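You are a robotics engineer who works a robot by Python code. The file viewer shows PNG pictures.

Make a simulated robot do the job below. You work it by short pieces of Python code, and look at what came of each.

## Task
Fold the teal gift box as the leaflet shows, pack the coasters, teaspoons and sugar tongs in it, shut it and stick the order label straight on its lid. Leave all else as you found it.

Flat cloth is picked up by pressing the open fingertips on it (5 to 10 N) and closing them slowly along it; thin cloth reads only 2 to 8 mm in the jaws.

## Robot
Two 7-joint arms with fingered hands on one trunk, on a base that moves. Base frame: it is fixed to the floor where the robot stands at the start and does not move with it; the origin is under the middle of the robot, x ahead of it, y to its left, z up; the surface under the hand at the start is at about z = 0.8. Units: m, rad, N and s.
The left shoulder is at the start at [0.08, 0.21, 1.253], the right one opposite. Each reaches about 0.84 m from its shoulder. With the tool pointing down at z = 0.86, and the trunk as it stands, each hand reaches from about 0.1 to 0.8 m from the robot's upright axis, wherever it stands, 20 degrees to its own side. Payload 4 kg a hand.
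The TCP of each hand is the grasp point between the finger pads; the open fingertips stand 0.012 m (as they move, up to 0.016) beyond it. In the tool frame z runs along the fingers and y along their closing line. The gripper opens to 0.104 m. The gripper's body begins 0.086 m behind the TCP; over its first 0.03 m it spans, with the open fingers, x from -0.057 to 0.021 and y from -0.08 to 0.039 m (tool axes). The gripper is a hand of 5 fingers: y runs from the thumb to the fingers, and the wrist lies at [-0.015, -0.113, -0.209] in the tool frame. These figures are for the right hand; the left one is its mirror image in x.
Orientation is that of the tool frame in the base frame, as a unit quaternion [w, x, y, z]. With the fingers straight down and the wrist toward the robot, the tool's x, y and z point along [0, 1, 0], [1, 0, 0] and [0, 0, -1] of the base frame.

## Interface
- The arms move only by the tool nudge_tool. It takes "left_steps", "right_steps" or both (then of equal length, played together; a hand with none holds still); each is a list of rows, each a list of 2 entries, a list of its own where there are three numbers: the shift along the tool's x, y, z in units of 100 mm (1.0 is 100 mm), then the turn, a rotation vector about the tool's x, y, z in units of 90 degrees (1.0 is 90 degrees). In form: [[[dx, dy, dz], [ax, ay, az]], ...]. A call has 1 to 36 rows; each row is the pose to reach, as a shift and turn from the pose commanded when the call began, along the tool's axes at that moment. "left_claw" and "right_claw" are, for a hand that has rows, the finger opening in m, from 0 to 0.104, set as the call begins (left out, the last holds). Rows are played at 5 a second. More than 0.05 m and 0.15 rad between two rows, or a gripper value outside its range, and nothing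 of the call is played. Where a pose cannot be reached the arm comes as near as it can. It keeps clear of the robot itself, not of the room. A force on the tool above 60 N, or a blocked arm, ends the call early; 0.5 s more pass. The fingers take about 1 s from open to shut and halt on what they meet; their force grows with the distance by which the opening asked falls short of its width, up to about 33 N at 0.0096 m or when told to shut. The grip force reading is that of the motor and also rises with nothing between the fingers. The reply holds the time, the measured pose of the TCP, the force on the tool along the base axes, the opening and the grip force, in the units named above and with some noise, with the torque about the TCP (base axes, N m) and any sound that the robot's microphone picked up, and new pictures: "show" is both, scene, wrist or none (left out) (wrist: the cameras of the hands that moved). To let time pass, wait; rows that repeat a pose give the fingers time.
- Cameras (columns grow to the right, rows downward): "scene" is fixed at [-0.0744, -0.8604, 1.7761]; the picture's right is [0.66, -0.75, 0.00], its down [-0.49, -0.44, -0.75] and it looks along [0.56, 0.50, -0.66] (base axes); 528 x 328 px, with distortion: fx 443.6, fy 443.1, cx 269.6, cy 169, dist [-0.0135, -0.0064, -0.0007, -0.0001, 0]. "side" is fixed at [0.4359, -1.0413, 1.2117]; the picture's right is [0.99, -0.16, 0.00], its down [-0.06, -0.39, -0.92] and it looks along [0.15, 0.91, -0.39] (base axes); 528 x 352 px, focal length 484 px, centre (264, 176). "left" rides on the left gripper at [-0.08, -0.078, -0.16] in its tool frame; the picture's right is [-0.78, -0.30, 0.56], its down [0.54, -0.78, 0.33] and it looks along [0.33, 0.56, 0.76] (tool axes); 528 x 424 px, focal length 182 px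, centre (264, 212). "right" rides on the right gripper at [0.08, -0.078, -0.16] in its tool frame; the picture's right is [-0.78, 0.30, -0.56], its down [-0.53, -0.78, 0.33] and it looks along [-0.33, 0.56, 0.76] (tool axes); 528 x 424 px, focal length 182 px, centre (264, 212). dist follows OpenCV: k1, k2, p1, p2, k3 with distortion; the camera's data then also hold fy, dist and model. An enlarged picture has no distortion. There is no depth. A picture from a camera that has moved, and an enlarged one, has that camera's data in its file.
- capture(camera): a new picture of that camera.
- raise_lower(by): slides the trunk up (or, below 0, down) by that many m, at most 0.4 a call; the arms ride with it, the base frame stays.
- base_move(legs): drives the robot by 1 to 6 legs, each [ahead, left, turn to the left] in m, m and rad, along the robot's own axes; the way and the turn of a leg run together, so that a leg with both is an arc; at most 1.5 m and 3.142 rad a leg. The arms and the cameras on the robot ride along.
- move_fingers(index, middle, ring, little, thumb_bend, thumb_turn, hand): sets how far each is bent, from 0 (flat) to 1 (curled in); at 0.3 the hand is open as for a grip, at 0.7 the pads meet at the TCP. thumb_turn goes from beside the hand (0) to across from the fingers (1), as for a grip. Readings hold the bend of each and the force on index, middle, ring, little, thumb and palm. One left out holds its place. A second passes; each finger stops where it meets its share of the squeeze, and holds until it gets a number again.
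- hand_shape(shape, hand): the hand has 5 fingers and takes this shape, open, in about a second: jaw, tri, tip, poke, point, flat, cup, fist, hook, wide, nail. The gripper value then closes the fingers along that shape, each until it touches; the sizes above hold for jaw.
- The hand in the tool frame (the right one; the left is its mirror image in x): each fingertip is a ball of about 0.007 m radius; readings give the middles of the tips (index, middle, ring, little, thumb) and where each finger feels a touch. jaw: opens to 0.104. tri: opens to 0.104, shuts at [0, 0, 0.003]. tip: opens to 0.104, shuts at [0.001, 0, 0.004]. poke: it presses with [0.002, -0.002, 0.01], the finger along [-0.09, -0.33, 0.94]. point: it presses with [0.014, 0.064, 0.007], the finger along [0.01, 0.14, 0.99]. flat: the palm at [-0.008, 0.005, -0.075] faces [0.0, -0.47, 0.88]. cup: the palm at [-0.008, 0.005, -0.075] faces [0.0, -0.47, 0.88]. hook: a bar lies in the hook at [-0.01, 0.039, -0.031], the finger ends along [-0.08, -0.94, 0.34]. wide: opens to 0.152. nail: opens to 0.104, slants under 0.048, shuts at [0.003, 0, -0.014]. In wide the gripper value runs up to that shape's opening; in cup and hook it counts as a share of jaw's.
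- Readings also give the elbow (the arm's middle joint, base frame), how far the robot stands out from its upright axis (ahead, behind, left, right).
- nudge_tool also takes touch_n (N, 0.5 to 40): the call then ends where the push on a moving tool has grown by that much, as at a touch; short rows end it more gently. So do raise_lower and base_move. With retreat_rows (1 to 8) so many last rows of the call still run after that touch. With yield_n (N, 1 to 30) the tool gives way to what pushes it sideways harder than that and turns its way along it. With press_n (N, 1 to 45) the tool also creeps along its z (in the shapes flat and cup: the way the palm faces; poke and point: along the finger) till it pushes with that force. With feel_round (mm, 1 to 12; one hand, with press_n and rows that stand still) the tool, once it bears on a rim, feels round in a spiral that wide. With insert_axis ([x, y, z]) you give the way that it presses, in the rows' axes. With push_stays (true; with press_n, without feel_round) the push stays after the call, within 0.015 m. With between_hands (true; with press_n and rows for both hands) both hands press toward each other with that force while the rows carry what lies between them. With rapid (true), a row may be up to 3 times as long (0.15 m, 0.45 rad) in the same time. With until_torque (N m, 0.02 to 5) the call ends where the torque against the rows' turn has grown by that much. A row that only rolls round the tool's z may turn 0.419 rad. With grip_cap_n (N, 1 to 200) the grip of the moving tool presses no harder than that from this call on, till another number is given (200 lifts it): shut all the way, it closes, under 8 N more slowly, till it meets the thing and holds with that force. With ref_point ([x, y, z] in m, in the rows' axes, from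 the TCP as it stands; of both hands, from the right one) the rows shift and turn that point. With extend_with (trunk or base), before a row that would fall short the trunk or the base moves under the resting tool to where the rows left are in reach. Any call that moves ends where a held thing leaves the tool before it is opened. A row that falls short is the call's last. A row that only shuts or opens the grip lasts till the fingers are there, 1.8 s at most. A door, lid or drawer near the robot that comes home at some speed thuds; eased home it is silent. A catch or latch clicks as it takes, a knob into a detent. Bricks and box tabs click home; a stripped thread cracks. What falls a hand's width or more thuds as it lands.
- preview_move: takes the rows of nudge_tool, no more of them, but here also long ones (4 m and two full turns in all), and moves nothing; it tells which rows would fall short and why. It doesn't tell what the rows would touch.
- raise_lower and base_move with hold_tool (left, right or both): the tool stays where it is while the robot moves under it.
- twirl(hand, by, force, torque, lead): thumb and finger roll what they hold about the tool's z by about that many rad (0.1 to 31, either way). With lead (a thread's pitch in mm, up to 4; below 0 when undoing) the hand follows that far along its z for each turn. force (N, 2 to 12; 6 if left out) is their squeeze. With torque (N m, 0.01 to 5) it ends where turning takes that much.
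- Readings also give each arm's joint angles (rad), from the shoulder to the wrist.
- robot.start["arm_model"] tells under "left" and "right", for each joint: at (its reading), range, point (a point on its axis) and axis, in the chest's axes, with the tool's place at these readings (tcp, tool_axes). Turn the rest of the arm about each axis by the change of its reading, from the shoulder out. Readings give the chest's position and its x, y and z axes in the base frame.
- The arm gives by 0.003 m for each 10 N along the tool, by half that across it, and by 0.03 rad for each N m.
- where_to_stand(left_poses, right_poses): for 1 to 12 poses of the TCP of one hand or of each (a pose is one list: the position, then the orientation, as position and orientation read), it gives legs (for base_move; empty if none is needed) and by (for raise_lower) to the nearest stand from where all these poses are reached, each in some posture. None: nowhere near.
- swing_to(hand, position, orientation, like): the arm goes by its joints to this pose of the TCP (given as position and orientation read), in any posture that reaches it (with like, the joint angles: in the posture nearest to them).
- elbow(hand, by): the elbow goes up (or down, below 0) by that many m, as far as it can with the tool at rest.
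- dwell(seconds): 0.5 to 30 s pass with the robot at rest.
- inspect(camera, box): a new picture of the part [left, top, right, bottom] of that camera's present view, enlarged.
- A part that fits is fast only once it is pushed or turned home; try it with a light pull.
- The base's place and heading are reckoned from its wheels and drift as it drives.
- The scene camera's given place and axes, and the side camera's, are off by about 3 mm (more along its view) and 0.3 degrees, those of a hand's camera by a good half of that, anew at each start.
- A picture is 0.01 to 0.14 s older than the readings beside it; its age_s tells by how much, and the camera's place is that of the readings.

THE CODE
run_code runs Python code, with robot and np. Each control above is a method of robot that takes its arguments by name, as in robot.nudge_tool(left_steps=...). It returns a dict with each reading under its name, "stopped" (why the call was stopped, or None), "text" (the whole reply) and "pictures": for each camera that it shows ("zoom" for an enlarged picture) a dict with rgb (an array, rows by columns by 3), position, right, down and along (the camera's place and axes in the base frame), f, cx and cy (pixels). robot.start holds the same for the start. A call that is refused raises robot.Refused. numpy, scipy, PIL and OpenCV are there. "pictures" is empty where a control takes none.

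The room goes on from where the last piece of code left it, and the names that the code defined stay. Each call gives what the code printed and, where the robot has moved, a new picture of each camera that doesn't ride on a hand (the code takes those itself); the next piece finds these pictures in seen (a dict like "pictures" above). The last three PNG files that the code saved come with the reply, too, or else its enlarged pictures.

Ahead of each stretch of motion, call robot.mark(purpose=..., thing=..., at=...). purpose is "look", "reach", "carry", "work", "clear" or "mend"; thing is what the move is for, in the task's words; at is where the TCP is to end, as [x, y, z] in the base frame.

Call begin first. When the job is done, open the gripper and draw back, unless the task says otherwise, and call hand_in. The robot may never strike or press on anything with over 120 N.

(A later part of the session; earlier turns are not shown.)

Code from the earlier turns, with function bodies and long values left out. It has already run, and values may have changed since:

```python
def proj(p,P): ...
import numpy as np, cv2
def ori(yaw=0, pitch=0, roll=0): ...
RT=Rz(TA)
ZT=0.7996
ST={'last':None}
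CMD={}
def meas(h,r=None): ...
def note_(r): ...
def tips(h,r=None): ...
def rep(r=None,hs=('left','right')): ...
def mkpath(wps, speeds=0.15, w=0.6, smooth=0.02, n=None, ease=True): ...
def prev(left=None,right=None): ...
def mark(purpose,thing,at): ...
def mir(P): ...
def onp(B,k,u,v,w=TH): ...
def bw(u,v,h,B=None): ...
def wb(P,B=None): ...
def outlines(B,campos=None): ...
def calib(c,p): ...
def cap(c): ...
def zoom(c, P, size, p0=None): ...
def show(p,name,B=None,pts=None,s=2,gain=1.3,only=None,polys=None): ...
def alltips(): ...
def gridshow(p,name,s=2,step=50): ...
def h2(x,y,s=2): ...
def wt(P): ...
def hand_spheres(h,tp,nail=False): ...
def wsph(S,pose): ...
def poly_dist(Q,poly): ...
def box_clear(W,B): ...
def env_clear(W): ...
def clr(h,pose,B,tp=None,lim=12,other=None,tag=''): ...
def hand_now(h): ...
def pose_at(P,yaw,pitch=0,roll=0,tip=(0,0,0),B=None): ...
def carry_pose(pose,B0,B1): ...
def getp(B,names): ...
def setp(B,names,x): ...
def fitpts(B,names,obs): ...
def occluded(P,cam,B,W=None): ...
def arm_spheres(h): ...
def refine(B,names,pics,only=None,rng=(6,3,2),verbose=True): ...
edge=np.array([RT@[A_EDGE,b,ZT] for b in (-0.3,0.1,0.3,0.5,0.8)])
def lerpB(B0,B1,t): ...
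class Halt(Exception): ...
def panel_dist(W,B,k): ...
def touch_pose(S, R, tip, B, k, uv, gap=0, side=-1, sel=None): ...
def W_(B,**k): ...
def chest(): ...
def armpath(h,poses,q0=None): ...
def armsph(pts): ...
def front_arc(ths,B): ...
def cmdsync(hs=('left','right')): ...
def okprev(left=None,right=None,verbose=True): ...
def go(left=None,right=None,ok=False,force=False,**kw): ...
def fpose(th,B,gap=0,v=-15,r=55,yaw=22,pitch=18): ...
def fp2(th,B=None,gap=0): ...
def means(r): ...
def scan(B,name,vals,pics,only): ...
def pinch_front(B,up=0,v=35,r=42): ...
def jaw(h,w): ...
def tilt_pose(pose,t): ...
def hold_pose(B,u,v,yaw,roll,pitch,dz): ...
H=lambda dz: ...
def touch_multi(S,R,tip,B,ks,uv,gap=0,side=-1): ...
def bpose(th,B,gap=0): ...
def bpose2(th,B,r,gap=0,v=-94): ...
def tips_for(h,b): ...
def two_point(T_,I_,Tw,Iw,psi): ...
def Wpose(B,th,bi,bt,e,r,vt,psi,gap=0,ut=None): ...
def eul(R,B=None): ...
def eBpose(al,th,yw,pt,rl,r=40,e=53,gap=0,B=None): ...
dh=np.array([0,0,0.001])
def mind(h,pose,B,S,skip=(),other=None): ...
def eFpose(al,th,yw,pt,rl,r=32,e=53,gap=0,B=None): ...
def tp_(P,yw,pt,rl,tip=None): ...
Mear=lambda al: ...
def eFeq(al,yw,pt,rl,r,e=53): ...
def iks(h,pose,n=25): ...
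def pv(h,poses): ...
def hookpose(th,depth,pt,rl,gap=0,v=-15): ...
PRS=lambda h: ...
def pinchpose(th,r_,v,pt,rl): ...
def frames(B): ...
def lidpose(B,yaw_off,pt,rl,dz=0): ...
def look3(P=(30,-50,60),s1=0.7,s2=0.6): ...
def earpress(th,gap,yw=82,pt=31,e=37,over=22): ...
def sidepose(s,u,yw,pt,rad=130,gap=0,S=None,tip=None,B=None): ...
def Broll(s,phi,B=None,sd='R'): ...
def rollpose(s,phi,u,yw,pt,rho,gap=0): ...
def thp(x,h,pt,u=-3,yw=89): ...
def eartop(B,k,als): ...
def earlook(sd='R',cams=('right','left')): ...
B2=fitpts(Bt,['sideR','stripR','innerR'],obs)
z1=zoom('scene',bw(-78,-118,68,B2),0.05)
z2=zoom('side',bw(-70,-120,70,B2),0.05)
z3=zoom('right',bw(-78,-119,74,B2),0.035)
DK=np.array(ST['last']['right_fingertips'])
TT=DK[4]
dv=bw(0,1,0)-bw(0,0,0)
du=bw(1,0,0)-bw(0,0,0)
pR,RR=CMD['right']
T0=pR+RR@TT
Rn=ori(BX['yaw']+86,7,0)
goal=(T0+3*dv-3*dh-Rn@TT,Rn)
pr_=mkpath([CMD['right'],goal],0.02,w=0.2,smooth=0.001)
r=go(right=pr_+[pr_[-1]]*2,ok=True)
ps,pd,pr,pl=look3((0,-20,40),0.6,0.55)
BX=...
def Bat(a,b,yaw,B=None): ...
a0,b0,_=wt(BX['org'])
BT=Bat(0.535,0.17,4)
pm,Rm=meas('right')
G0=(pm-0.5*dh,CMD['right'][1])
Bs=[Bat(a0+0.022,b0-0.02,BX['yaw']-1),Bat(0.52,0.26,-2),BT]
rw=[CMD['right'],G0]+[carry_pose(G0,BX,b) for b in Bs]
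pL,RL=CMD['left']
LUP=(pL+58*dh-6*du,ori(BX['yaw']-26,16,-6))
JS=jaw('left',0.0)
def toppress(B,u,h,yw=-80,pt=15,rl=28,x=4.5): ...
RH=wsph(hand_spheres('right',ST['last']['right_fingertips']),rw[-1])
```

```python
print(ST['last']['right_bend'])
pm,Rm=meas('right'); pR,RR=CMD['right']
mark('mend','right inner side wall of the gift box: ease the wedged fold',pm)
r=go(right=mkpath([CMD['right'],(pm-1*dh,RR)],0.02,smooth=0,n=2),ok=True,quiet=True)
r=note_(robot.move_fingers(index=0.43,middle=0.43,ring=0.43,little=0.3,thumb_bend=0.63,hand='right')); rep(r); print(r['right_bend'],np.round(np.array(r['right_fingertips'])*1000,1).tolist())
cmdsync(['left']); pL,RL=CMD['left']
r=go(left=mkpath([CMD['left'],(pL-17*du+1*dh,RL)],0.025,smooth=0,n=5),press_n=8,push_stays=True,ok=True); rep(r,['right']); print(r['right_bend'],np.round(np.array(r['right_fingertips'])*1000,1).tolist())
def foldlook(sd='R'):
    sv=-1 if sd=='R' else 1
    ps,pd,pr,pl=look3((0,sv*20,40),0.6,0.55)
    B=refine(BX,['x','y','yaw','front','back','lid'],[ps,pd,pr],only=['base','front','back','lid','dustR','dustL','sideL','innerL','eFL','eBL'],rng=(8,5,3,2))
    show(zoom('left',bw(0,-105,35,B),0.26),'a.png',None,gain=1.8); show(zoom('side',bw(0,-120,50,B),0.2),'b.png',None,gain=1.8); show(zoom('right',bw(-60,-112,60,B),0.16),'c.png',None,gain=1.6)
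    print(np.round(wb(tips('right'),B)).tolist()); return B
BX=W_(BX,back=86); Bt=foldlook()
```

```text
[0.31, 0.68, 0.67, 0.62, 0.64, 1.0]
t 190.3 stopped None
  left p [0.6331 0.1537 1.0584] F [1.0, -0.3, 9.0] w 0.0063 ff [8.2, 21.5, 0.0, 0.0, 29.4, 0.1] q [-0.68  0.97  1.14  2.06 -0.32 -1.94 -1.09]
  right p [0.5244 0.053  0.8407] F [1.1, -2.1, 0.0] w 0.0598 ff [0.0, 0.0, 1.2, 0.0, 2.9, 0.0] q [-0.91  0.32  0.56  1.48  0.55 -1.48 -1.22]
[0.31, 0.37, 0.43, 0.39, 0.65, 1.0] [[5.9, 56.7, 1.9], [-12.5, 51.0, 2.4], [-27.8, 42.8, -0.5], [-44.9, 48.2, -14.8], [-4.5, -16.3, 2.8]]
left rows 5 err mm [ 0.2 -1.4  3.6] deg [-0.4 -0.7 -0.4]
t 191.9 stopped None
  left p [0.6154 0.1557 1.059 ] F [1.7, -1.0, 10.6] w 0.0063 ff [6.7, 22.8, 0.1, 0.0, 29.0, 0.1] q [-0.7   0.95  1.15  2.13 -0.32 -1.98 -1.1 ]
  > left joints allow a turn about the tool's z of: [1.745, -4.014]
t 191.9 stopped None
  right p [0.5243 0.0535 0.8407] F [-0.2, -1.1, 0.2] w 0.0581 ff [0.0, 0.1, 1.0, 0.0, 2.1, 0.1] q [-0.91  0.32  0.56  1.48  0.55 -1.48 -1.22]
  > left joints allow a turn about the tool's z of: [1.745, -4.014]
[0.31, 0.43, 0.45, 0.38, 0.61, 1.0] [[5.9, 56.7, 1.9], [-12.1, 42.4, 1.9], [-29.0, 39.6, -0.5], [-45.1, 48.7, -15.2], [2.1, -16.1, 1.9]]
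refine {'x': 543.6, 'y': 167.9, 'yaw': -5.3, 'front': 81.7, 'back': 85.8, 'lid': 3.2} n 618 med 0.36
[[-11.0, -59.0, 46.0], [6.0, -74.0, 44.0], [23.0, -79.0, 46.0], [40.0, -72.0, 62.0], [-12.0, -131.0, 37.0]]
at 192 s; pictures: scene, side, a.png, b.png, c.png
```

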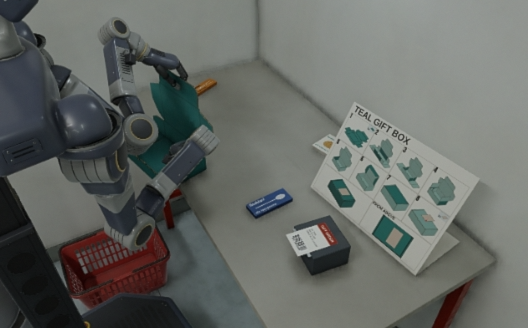

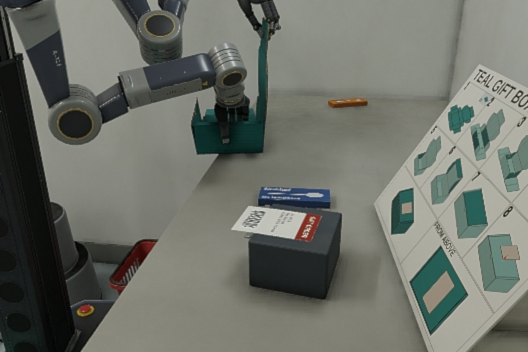

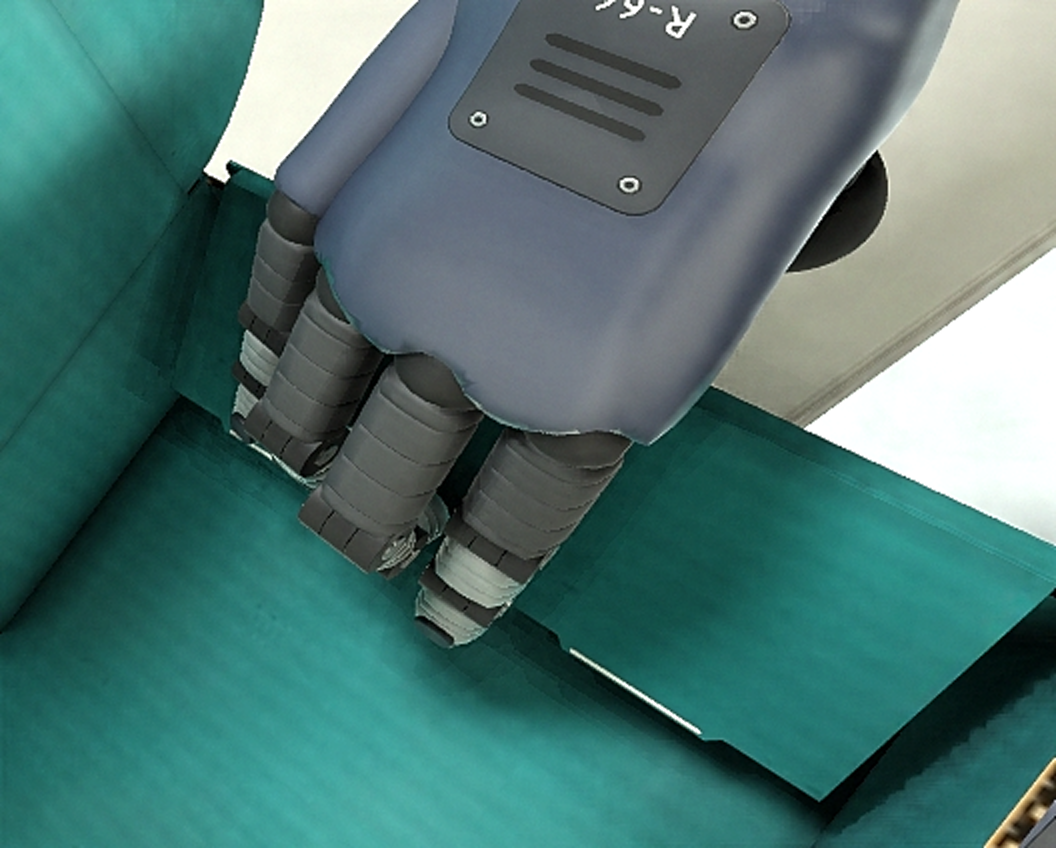

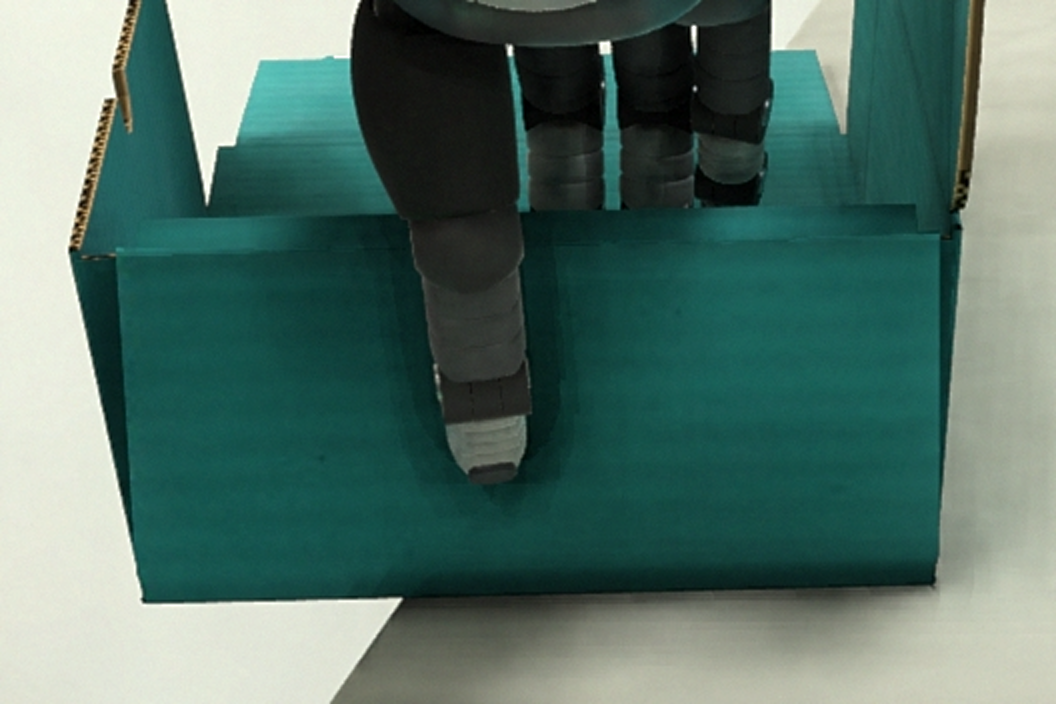

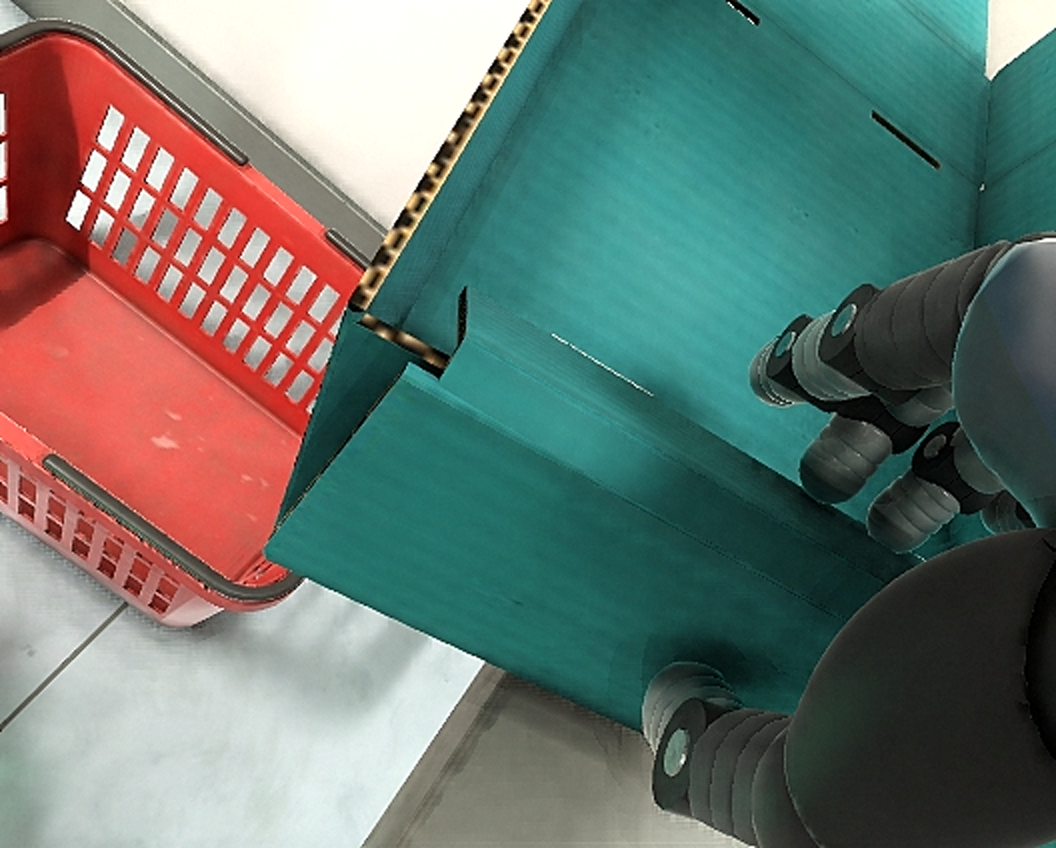

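```python
BX=Bt
zr=zoom('right',bw(-74,-119,76),0.035); zd=zoom('side',bw(-50,-120,70),0.05); zl=zoom('left',bw(-70,-115,70),0.06)
show(zr,'a.png',None,gain=2.2); show(zd,'b.png',None,gain=2.2); show(zl,'c.png',None,gain=2.6)
```

```text
at 192 s; pictures: a.png, b.png, c.png
```

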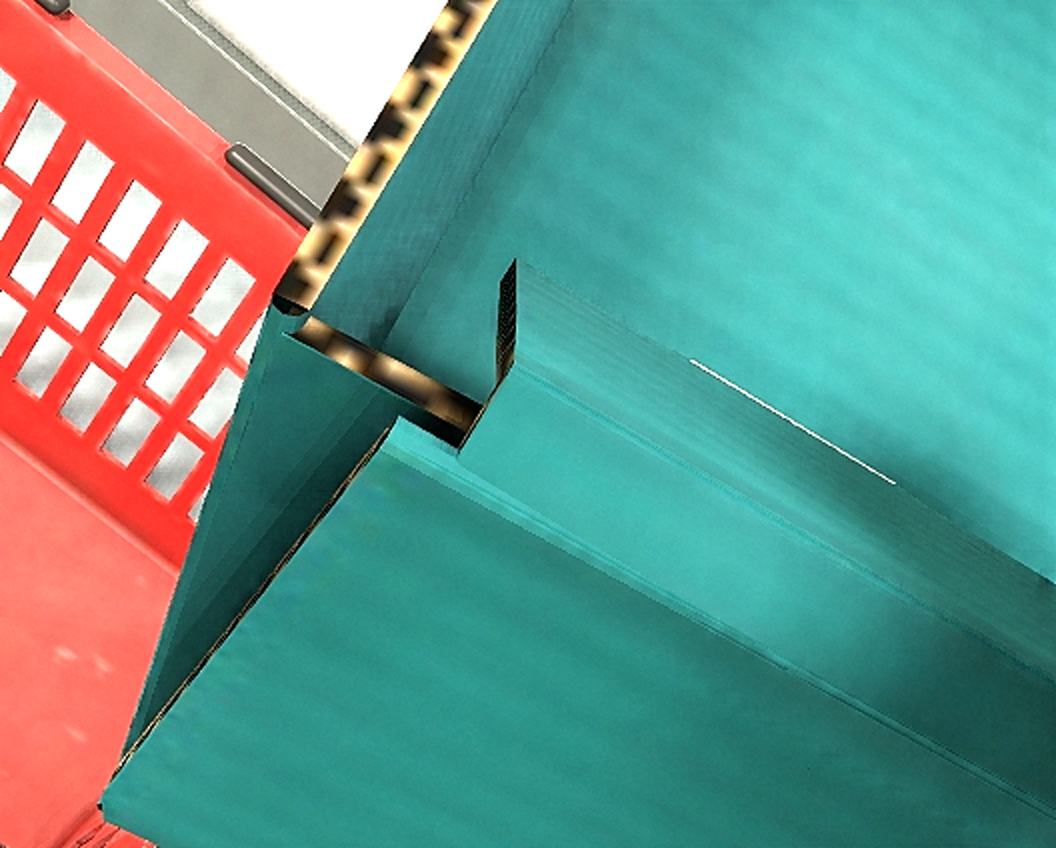

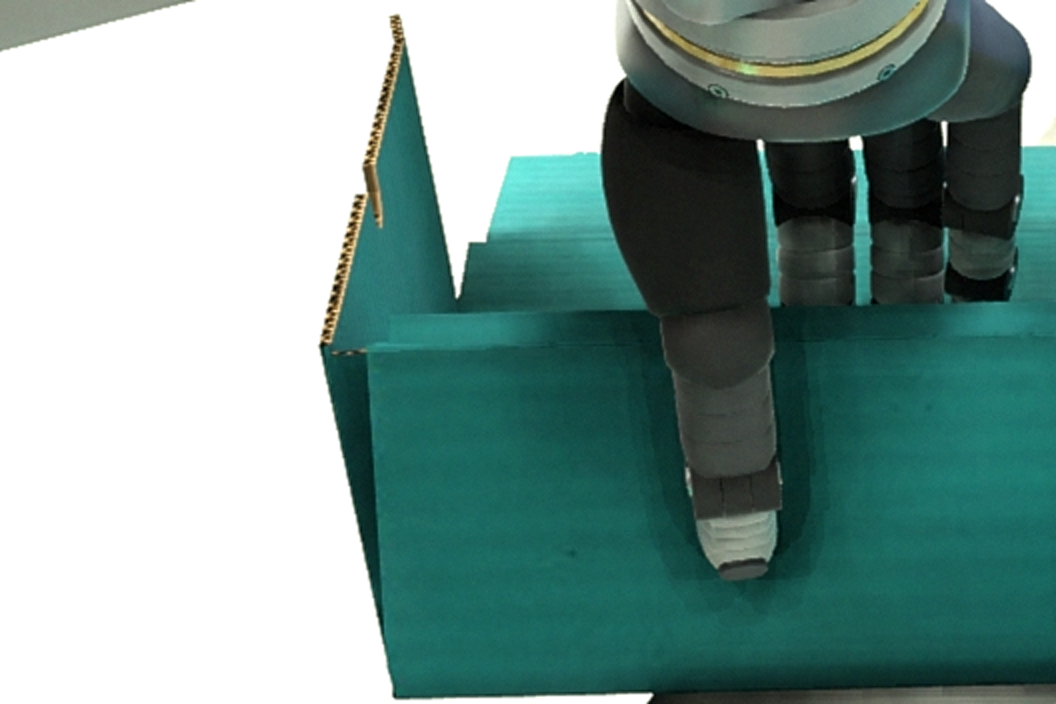

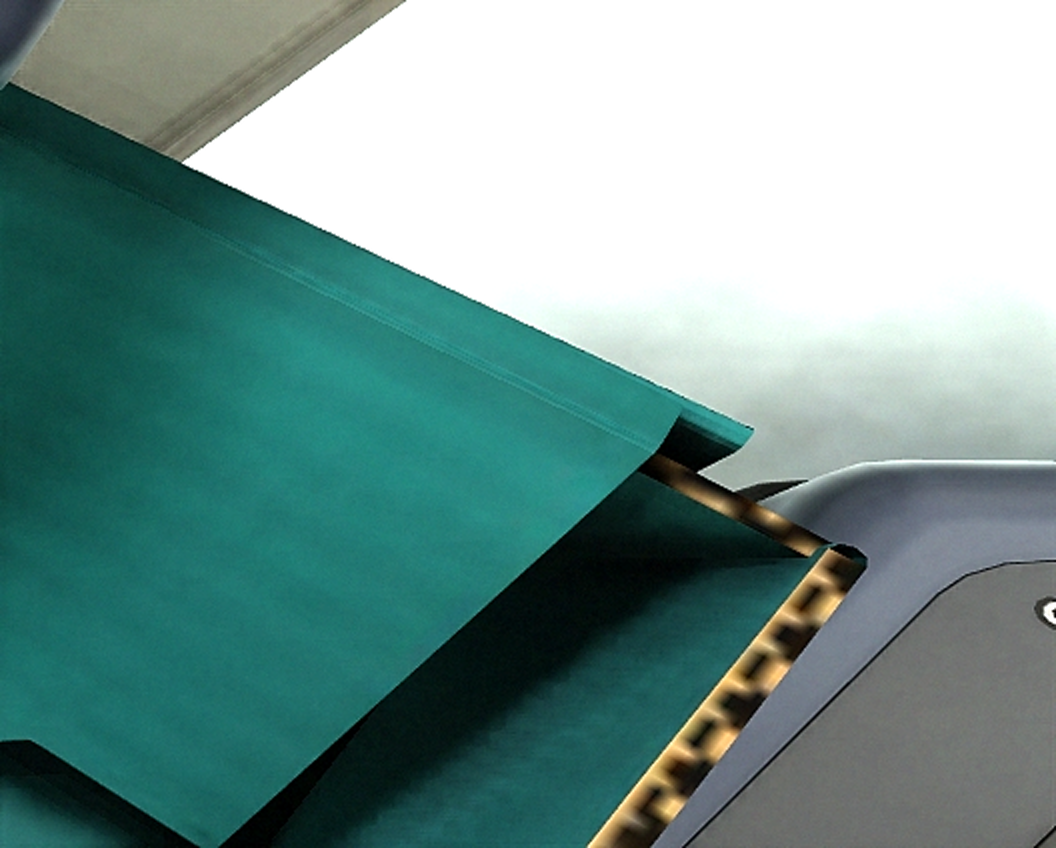

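```python
def dvec(P0,obs,B=None):
    B=B or BX; J=[];y=[]
    for p,a,b in obs:
        J.append(np.array([proj(p,bw(*(np.array(P0)+e),B=B))[0]-proj(p,bw(*P0,B=B))[0] for e in np.eye(3)]).T); y.append(np.array(h2(*b))-np.array(h2(*a)))
    J=np.vstack(J); y=np.concatenate(y); x=np.linalg.lstsq(J,y,rcond=None)[0]; return np.round(x,2),np.round(J@x-y,1)
print('strip',dvec((-76.5,-122,76),[(zr,(459,452),(513,362)),(zd,(390,346),(391,314)),(zl,(682,411),(655,452))]))
print('inset',dvec((-79,-123,75),[(zr,(400,416),(459,452)),(zd,(368,346),(390,346)),(zl,(752,428),(682,411))]))
print('outer top -> front wall top corner',dvec((-85,-121,73),[(zr,(400,416),(276,297)),(zd,(368,346),(321,345)),(zl,(752,428),(866,562))]))
print('outer top -> ear root top (outer face)',dvec((-85,-121,73),[(zr,(400,416),(285,334)),(zd,(368,346),(332,356)),(zl,(752,428),(830,546))]))
```

```text
strip (array([0.09, 5.54, 3.81]), array([ 0.9, -0.5, -0. ,  2.4,  0.7, -0.4]))
inset (array([ 4.07,  0.67, -1.01]), array([-1.3, -2.2, -0.3,  1.7, -1.2, -2.7]))
outer top -> front wall top corner (array([-9.87,  5.74, -2.9 ]), array([-0.1, -2.2, -0.5,  3.8, -0.2, -2.3]))
outer top -> ear root top (outer face) (array([-8.04,  5.25, -5.23]), array([ 0.7, -1.8, -1. ,  4.3,  0.3, -1.8]))
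at 192 s; pictures: none, as the robot has not moved
```

```python
cmdsync(); DK=np.array(ST['last']['right_fingertips']); TT=DK[4]; pR,RR=CMD['right']; T0=pR+RR@TT
dv=bw(0,1,0)-bw(0,0,0); du=bw(1,0,0)-bw(0,0,0); print(np.round(wb(T0),1),eul(RR))
Rn=ori(BX['yaw']+88,-3,0); goal=(T0+3.5*dv-1*dh+2*du-Rn@TT,Rn)
el=np.array(ST['last']['left_elbow']); LH=np.vstack([hand_now('left'),arm_spheres('left')]); clr('right',goal,W_(BX,sideR=90,stripR=62,innerR=80),DK,lim=40,other=LH)
pr_=mkpath([CMD['right'],goal],0.02,w=0.2,smooth=0.001); print(len(pr_),okprev(right=pr_))
mark('work','right inner side wall of the gift box: press the tabs home',goal[0])
r=go(right=pr_,ok=True); rep(r,['left']); print(np.round(wb(tips('right'))).tolist())
r=note_(robot.move_fingers(index=0.8,middle=0.8,ring=0.8,hand='right')); rep(r); print(r['right_bend'],np.round(np.array(r['right_fingertips'])*1000,1).tolist())
r=note_(robot.dwell(seconds=0.8)); rep(r,['right']); print(r['right_bend'],np.round(np.array(r['right_fingertips'])*1000,1).tolist())
Bt=foldlook()
```

```text
[ -11.9 -130.9   37.6] [86.2  7.  -0. ]
 OTHER-arm:cam -21 eFR:thumb -7 sideR:thumb -4 innerR:ring 2 stripR:thumb 3 eBR:thumb 11 base:index 23 table:index 26 lid:palm 29 dustR:palm 31 back:little 35
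6 True
right rows 6 err mm [ 0.2 -0.9  0.5] deg [0.2 0.  0. ]
t 193.4 stopped None
  right p [0.5263 0.0568 0.8377] F [-0.8, -2.4, 2.2] w 0.0587 ff [0.1, 0.0, 1.2, 0.0, 3.3, 0.0] q [-0.91  0.4   0.49  1.43  0.36 -1.55 -1.15]
  > right joints allow a turn about the tool's z of: [0.524, -1.047]
t 193.4 stopped None
  left p [0.6152 0.1557 1.0592] F [0.6, -0.5, 8.1] w 0.0063 ff [6.6, 22.5, 0.0, 0.0, 28.5, 0.1] q [-0.7   0.95  1.15  2.12 -0.32 -1.98 -1.1 ]
  > right joints allow a turn about the tool's z of: [0.524, -1.047]
[[-11.0, -55.0, 33.0], [7.0, -70.0, 34.0], [23.0, -74.0, 37.0], [40.0, -64.0, 51.0], [-10.0, -128.0, 37.0]]
t 194.7 stopped None
  left p [0.6166 0.1569 1.0584] F [1.1, -1.7, 7.3] w 0.0069 ff [10.6, 18.1, 0.1, 0.0, 28.2, 0.0] q [-0.7   0.95  1.15  2.12 -0.32 -1.99 -1.1 ]
  right p [0.5266 0.0575 0.8356] F [0.3, 2.7, 0.1] w 0.0268 ff [5.8, 1.2, 0.0, 0.1, 5.1, 0.0] q [-0.91  0.4   0.49  1.42  0.36 -1.54 -1.15]
[0.66, 0.71, 0.57, 0.38, 0.53, 1.0] [[6.9, 9.9, 5.4], [-10.9, 10.3, -4.2], [-27.6, 23.6, -0.4], [-45.1, 48.7, -15.2], [-1.9, -30.5, 2.8]]
t 195.6 stopped None
  right p [0.5269 0.058  0.8361] F [1.6, 3.6, -0.3] w 0.0233 ff [6.5, 4.2, 0.0, 0.0, 7.6, 0.0] q [-0.91  0.4   0.49  1.42  0.36 -1.54 -1.15]
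[0.71, 0.73, 0.57, 0.38, 0.53, 1.0] [[6.4, 5.8, 3.6], [-9.8, 6.3, -6.9], [-27.6, 23.6, -0.4], [-45.1, 48.7, -15.2], [-3.7, -30.9, 2.8]]
refine {'x': 535.8, 'y': 157.9, 'yaw': -1.6, 'front': 81.3, 'back': 81.4, 'lid': 11.1} n 264 med 0.39
[[-12.0, -94.0, 33.0], [4.0, -94.0, 43.0], [24.0, -79.0, 36.0], [44.0, -55.0, 49.0], [-5.0, -131.0, 35.0]]
at 196 s; pictures: scene, side, a.png, b.png, c.png
```

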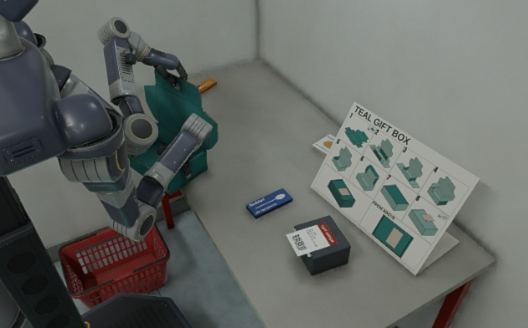

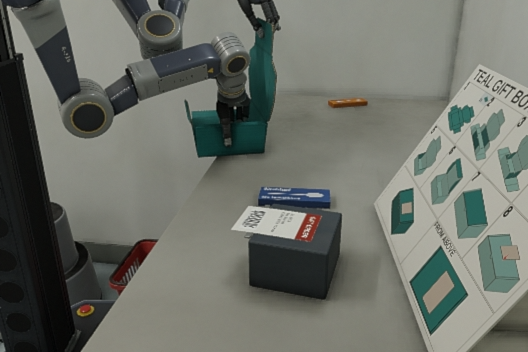

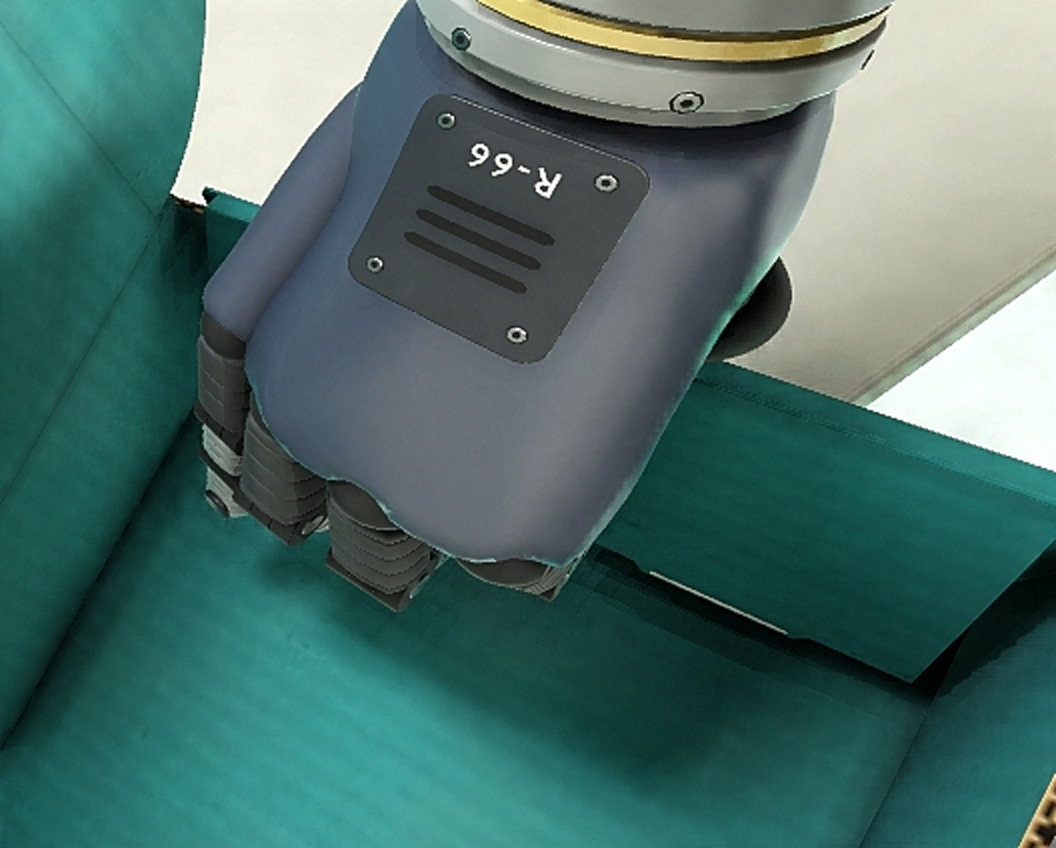

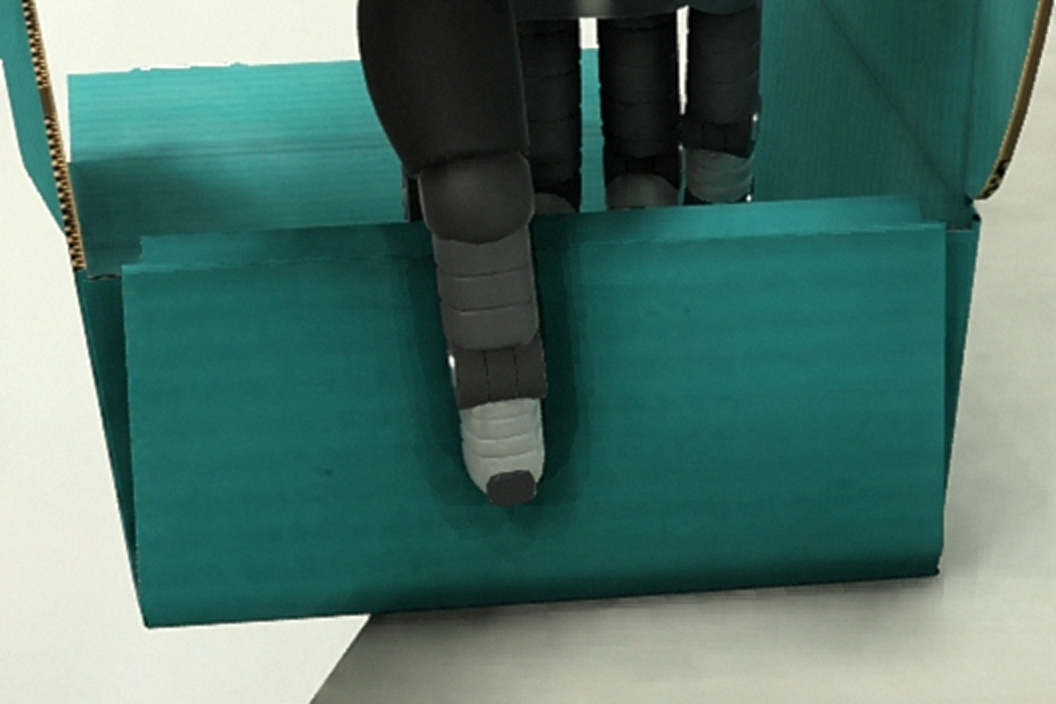

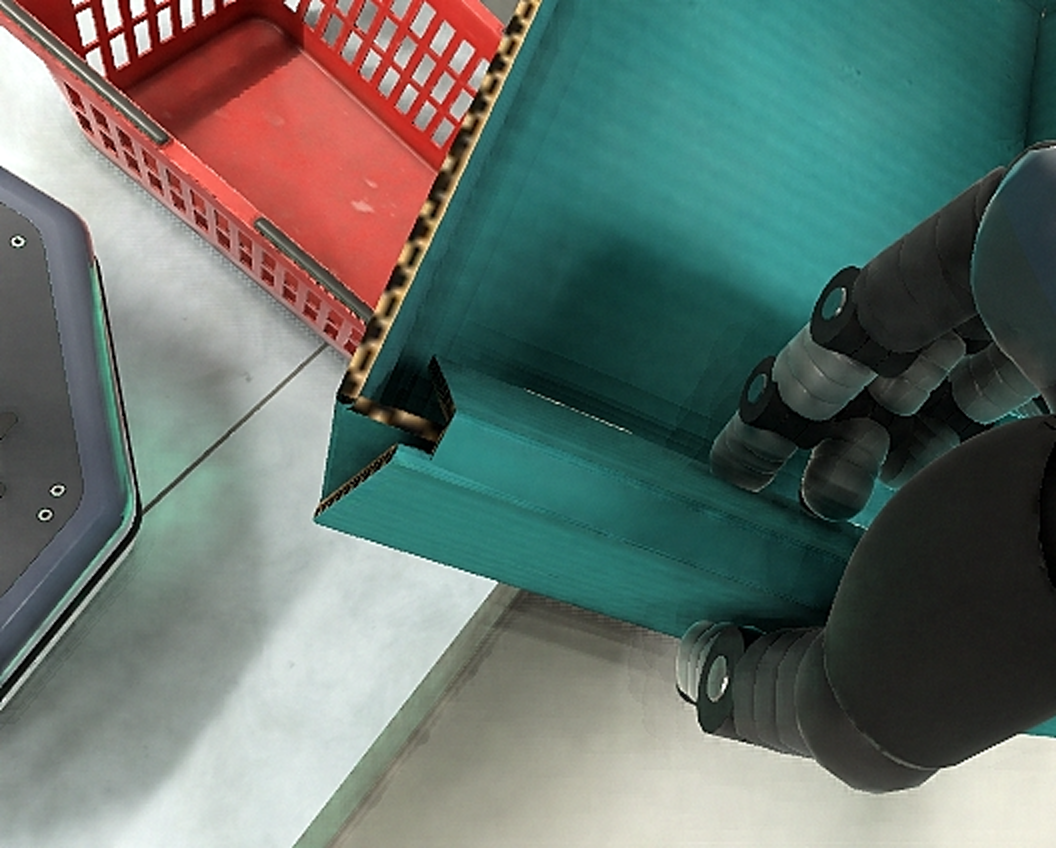

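```python
ps,pd,pr,pl=look3((0,0,60),0.7,0.65)
B0=W_(Bt,tilt=2,tu=0,back=82,lid=4,sideR=88,stripR=58,innerR=98,bank=0.2)
B0=refine(B0,['x','y','z','yaw','tilt','bank','front','back','lid'],[ps,pd,pr],only=['base','front','back','lid','dustR','dustL','sideL','innerL','eFL','eBL','sideR'],rng=(12,8,5,3,2))
show(ps,'a.png',B0,alltips(),polys=[edge]); show(pd,'b.png',B0,alltips()); show(pr,'c.png',B0,alltips())
print(np.round(wt(B0['org']),3),np.round(wb(np.array(edge),B0))[:,:2].tolist(),ST['last']['left_ft_force'],ST['last']['left_moment'],ST['last']['right_moment'])
```

```text
refine {'x': 529.5, 'y': 158.3, 'z': 799.3, 'yaw': 1.4, 'tilt': 0.6, 'bank': 0.4, 'front': 84.9, 'back': 83.1, 'lid': 2.0} n 763 med 0.34
[0.453 0.317 0.799] [[-200.0, -584.0], [-65.0, -207.0], [2.0, -19.0], [70.0, 169.0], [171.0, 452.0]] [0.1, -2.4, 8.8] [-0.23, -0.11, -0.07] [0.07, -0.02, 0.05]
at 196 s; pictures: a.png, b.png, c.png
```

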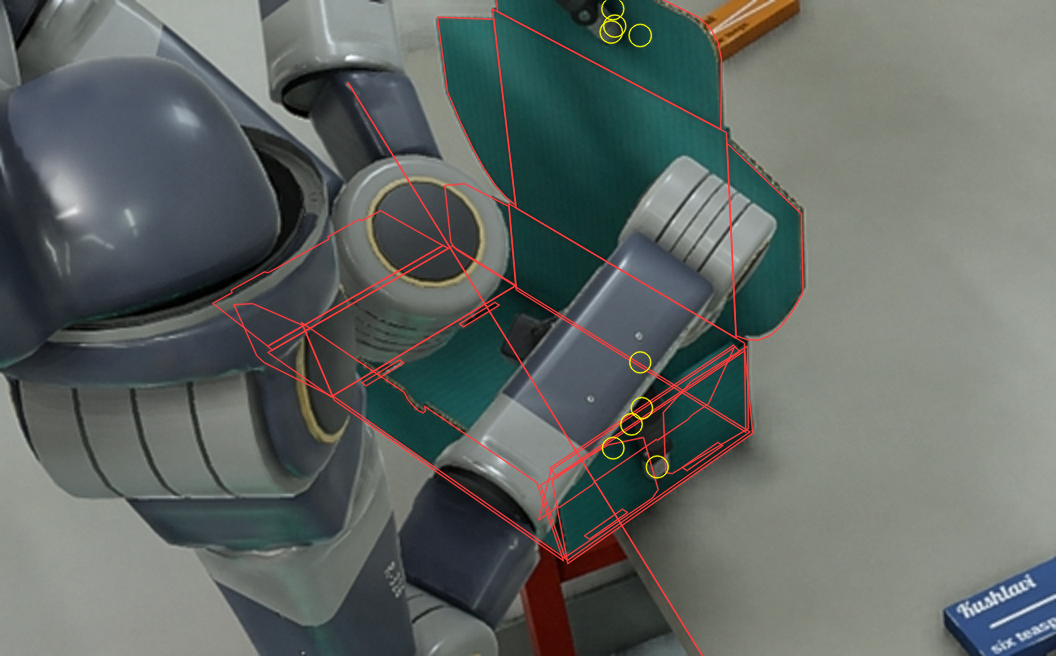

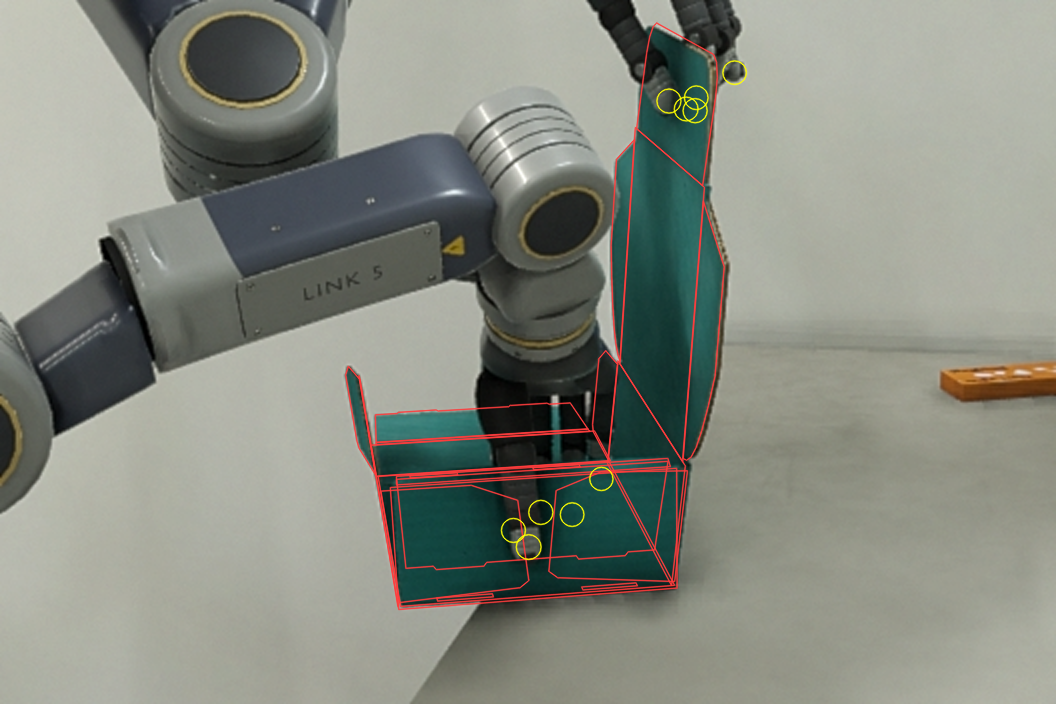

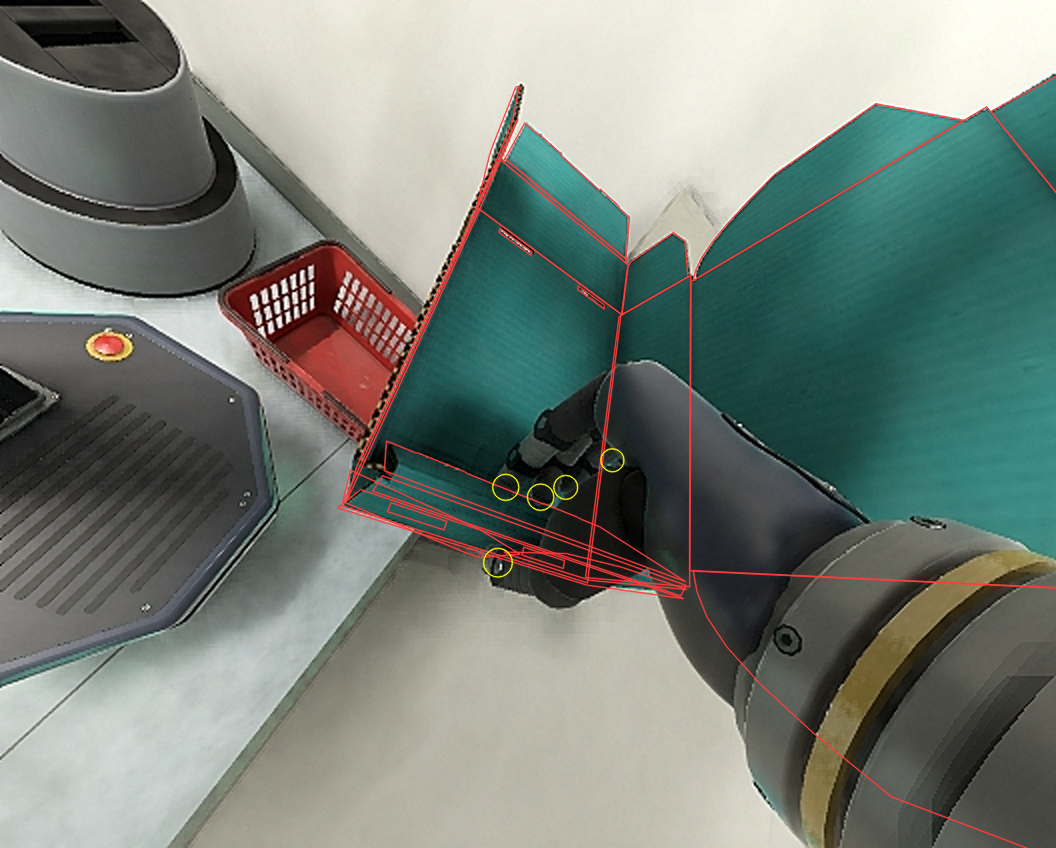

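```python
BX=W_(B0,tilt=0,bank=0); BX['org'][2]=ZT; cmdsync(['right']); pR,RR=CMD['right']
dv=bw(0,1,0)-bw(0,0,0); du=bw(1,0,0)-bw(0,0,0); print(np.round(wb(pR),1),eul(RR))
goal=(pR-15*dh-4*dv,ori(BX['yaw']+83,2,0))
pr_=mkpath([CMD['right'],goal],0.025,w=0.2,smooth=0.001)
mark('work','right inner side wall of the gift box: press the tabs home',goal[0])
r=go(right=pr_,ok=True); print(np.round(wb(tips('right'))).tolist())
r=go(right=[CMD['right']]*8,right_claw=0.0,grip_cap_n=200,ok=True); rep(r,['left']); print(r['right_shape'],r['right_bend'],np.round(np.array(r['right_fingertips'])*1000,1).tolist())
Bt=foldlook()
```

```text
[  -5.9 -100.6   37.9] [81.3 -3.   0. ]
right rows 4 err mm [-0.3  4.5 10.2] deg [ 0.4 -0.8  0.2]
t 196.7 stopped None
  right p [0.5259 0.0581 0.8327] F [-1.4, 6.9, 17.0] w 0.0212 ff [11.7, 6.9, 0.0, 0.0, 7.7, 0.0] q [-0.89  0.37  0.51  1.41  0.47 -1.51 -1.25]
  > right joints allow a turn about the tool's z of: [0.873, -1.222]
[[-13.0, -96.0, 31.0], [4.0, -96.0, 43.0], [24.0, -80.0, 35.0], [44.0, -58.0, 51.0], [-8.0, -132.0, 29.0]]
right rows 8 err mm [ 2.  -0.7  7.6] deg [ 0.4 -0.3 -0.1]
t 198.8 stopped None
  right p [0.5282 0.0529 0.8301] F [-1.4, -2.9, 17.1] w 0.0139 ff [26.3, 0.7, 3.8, 0.4, 32.0, 0.0] q [-0.88  0.37  0.52  1.41  0.47 -1.52 -1.25]
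  > right joints allow a turn about the tool's z of: [0.873, -1.396]
t 198.8 stopped None
  left p [0.6151 0.1559 1.0577] F [0.9, -2.0, 8.4] w 0.0061 ff [13.2, 17.7, 0.0, 0.0, 30.4, 0.0] q [-0.7   0.95  1.16  2.12 -0.32 -1.98 -1.1 ]
  > right joints allow a turn about the tool's z of: [0.873, -1.396]
wide [0.7, 0.7, 0.67, 0.7, 0.58, 1.0] [[6.9, 5.5, 4.0], [-11.4, 10.2, 0.5], [-28.1, 10.8, -0.6], [-42.8, 9.4, -11.7], [-2.3, -25.2, 2.1]]
refine {'x': 530.2, 'y': 156.5, 'yaw': 1.5, 'front': 84.2, 'back': 82.9, 'lid': 3.7} n 590 med 0.35
[[-11.0, -97.0, 27.0], [8.0, -95.0, 30.0], [24.0, -96.0, 32.0], [39.0, -100.0, 43.0], [-6.0, -129.0, 27.0]]
at 199 s; pictures: scene, side, a.png, b.png, c.png
```

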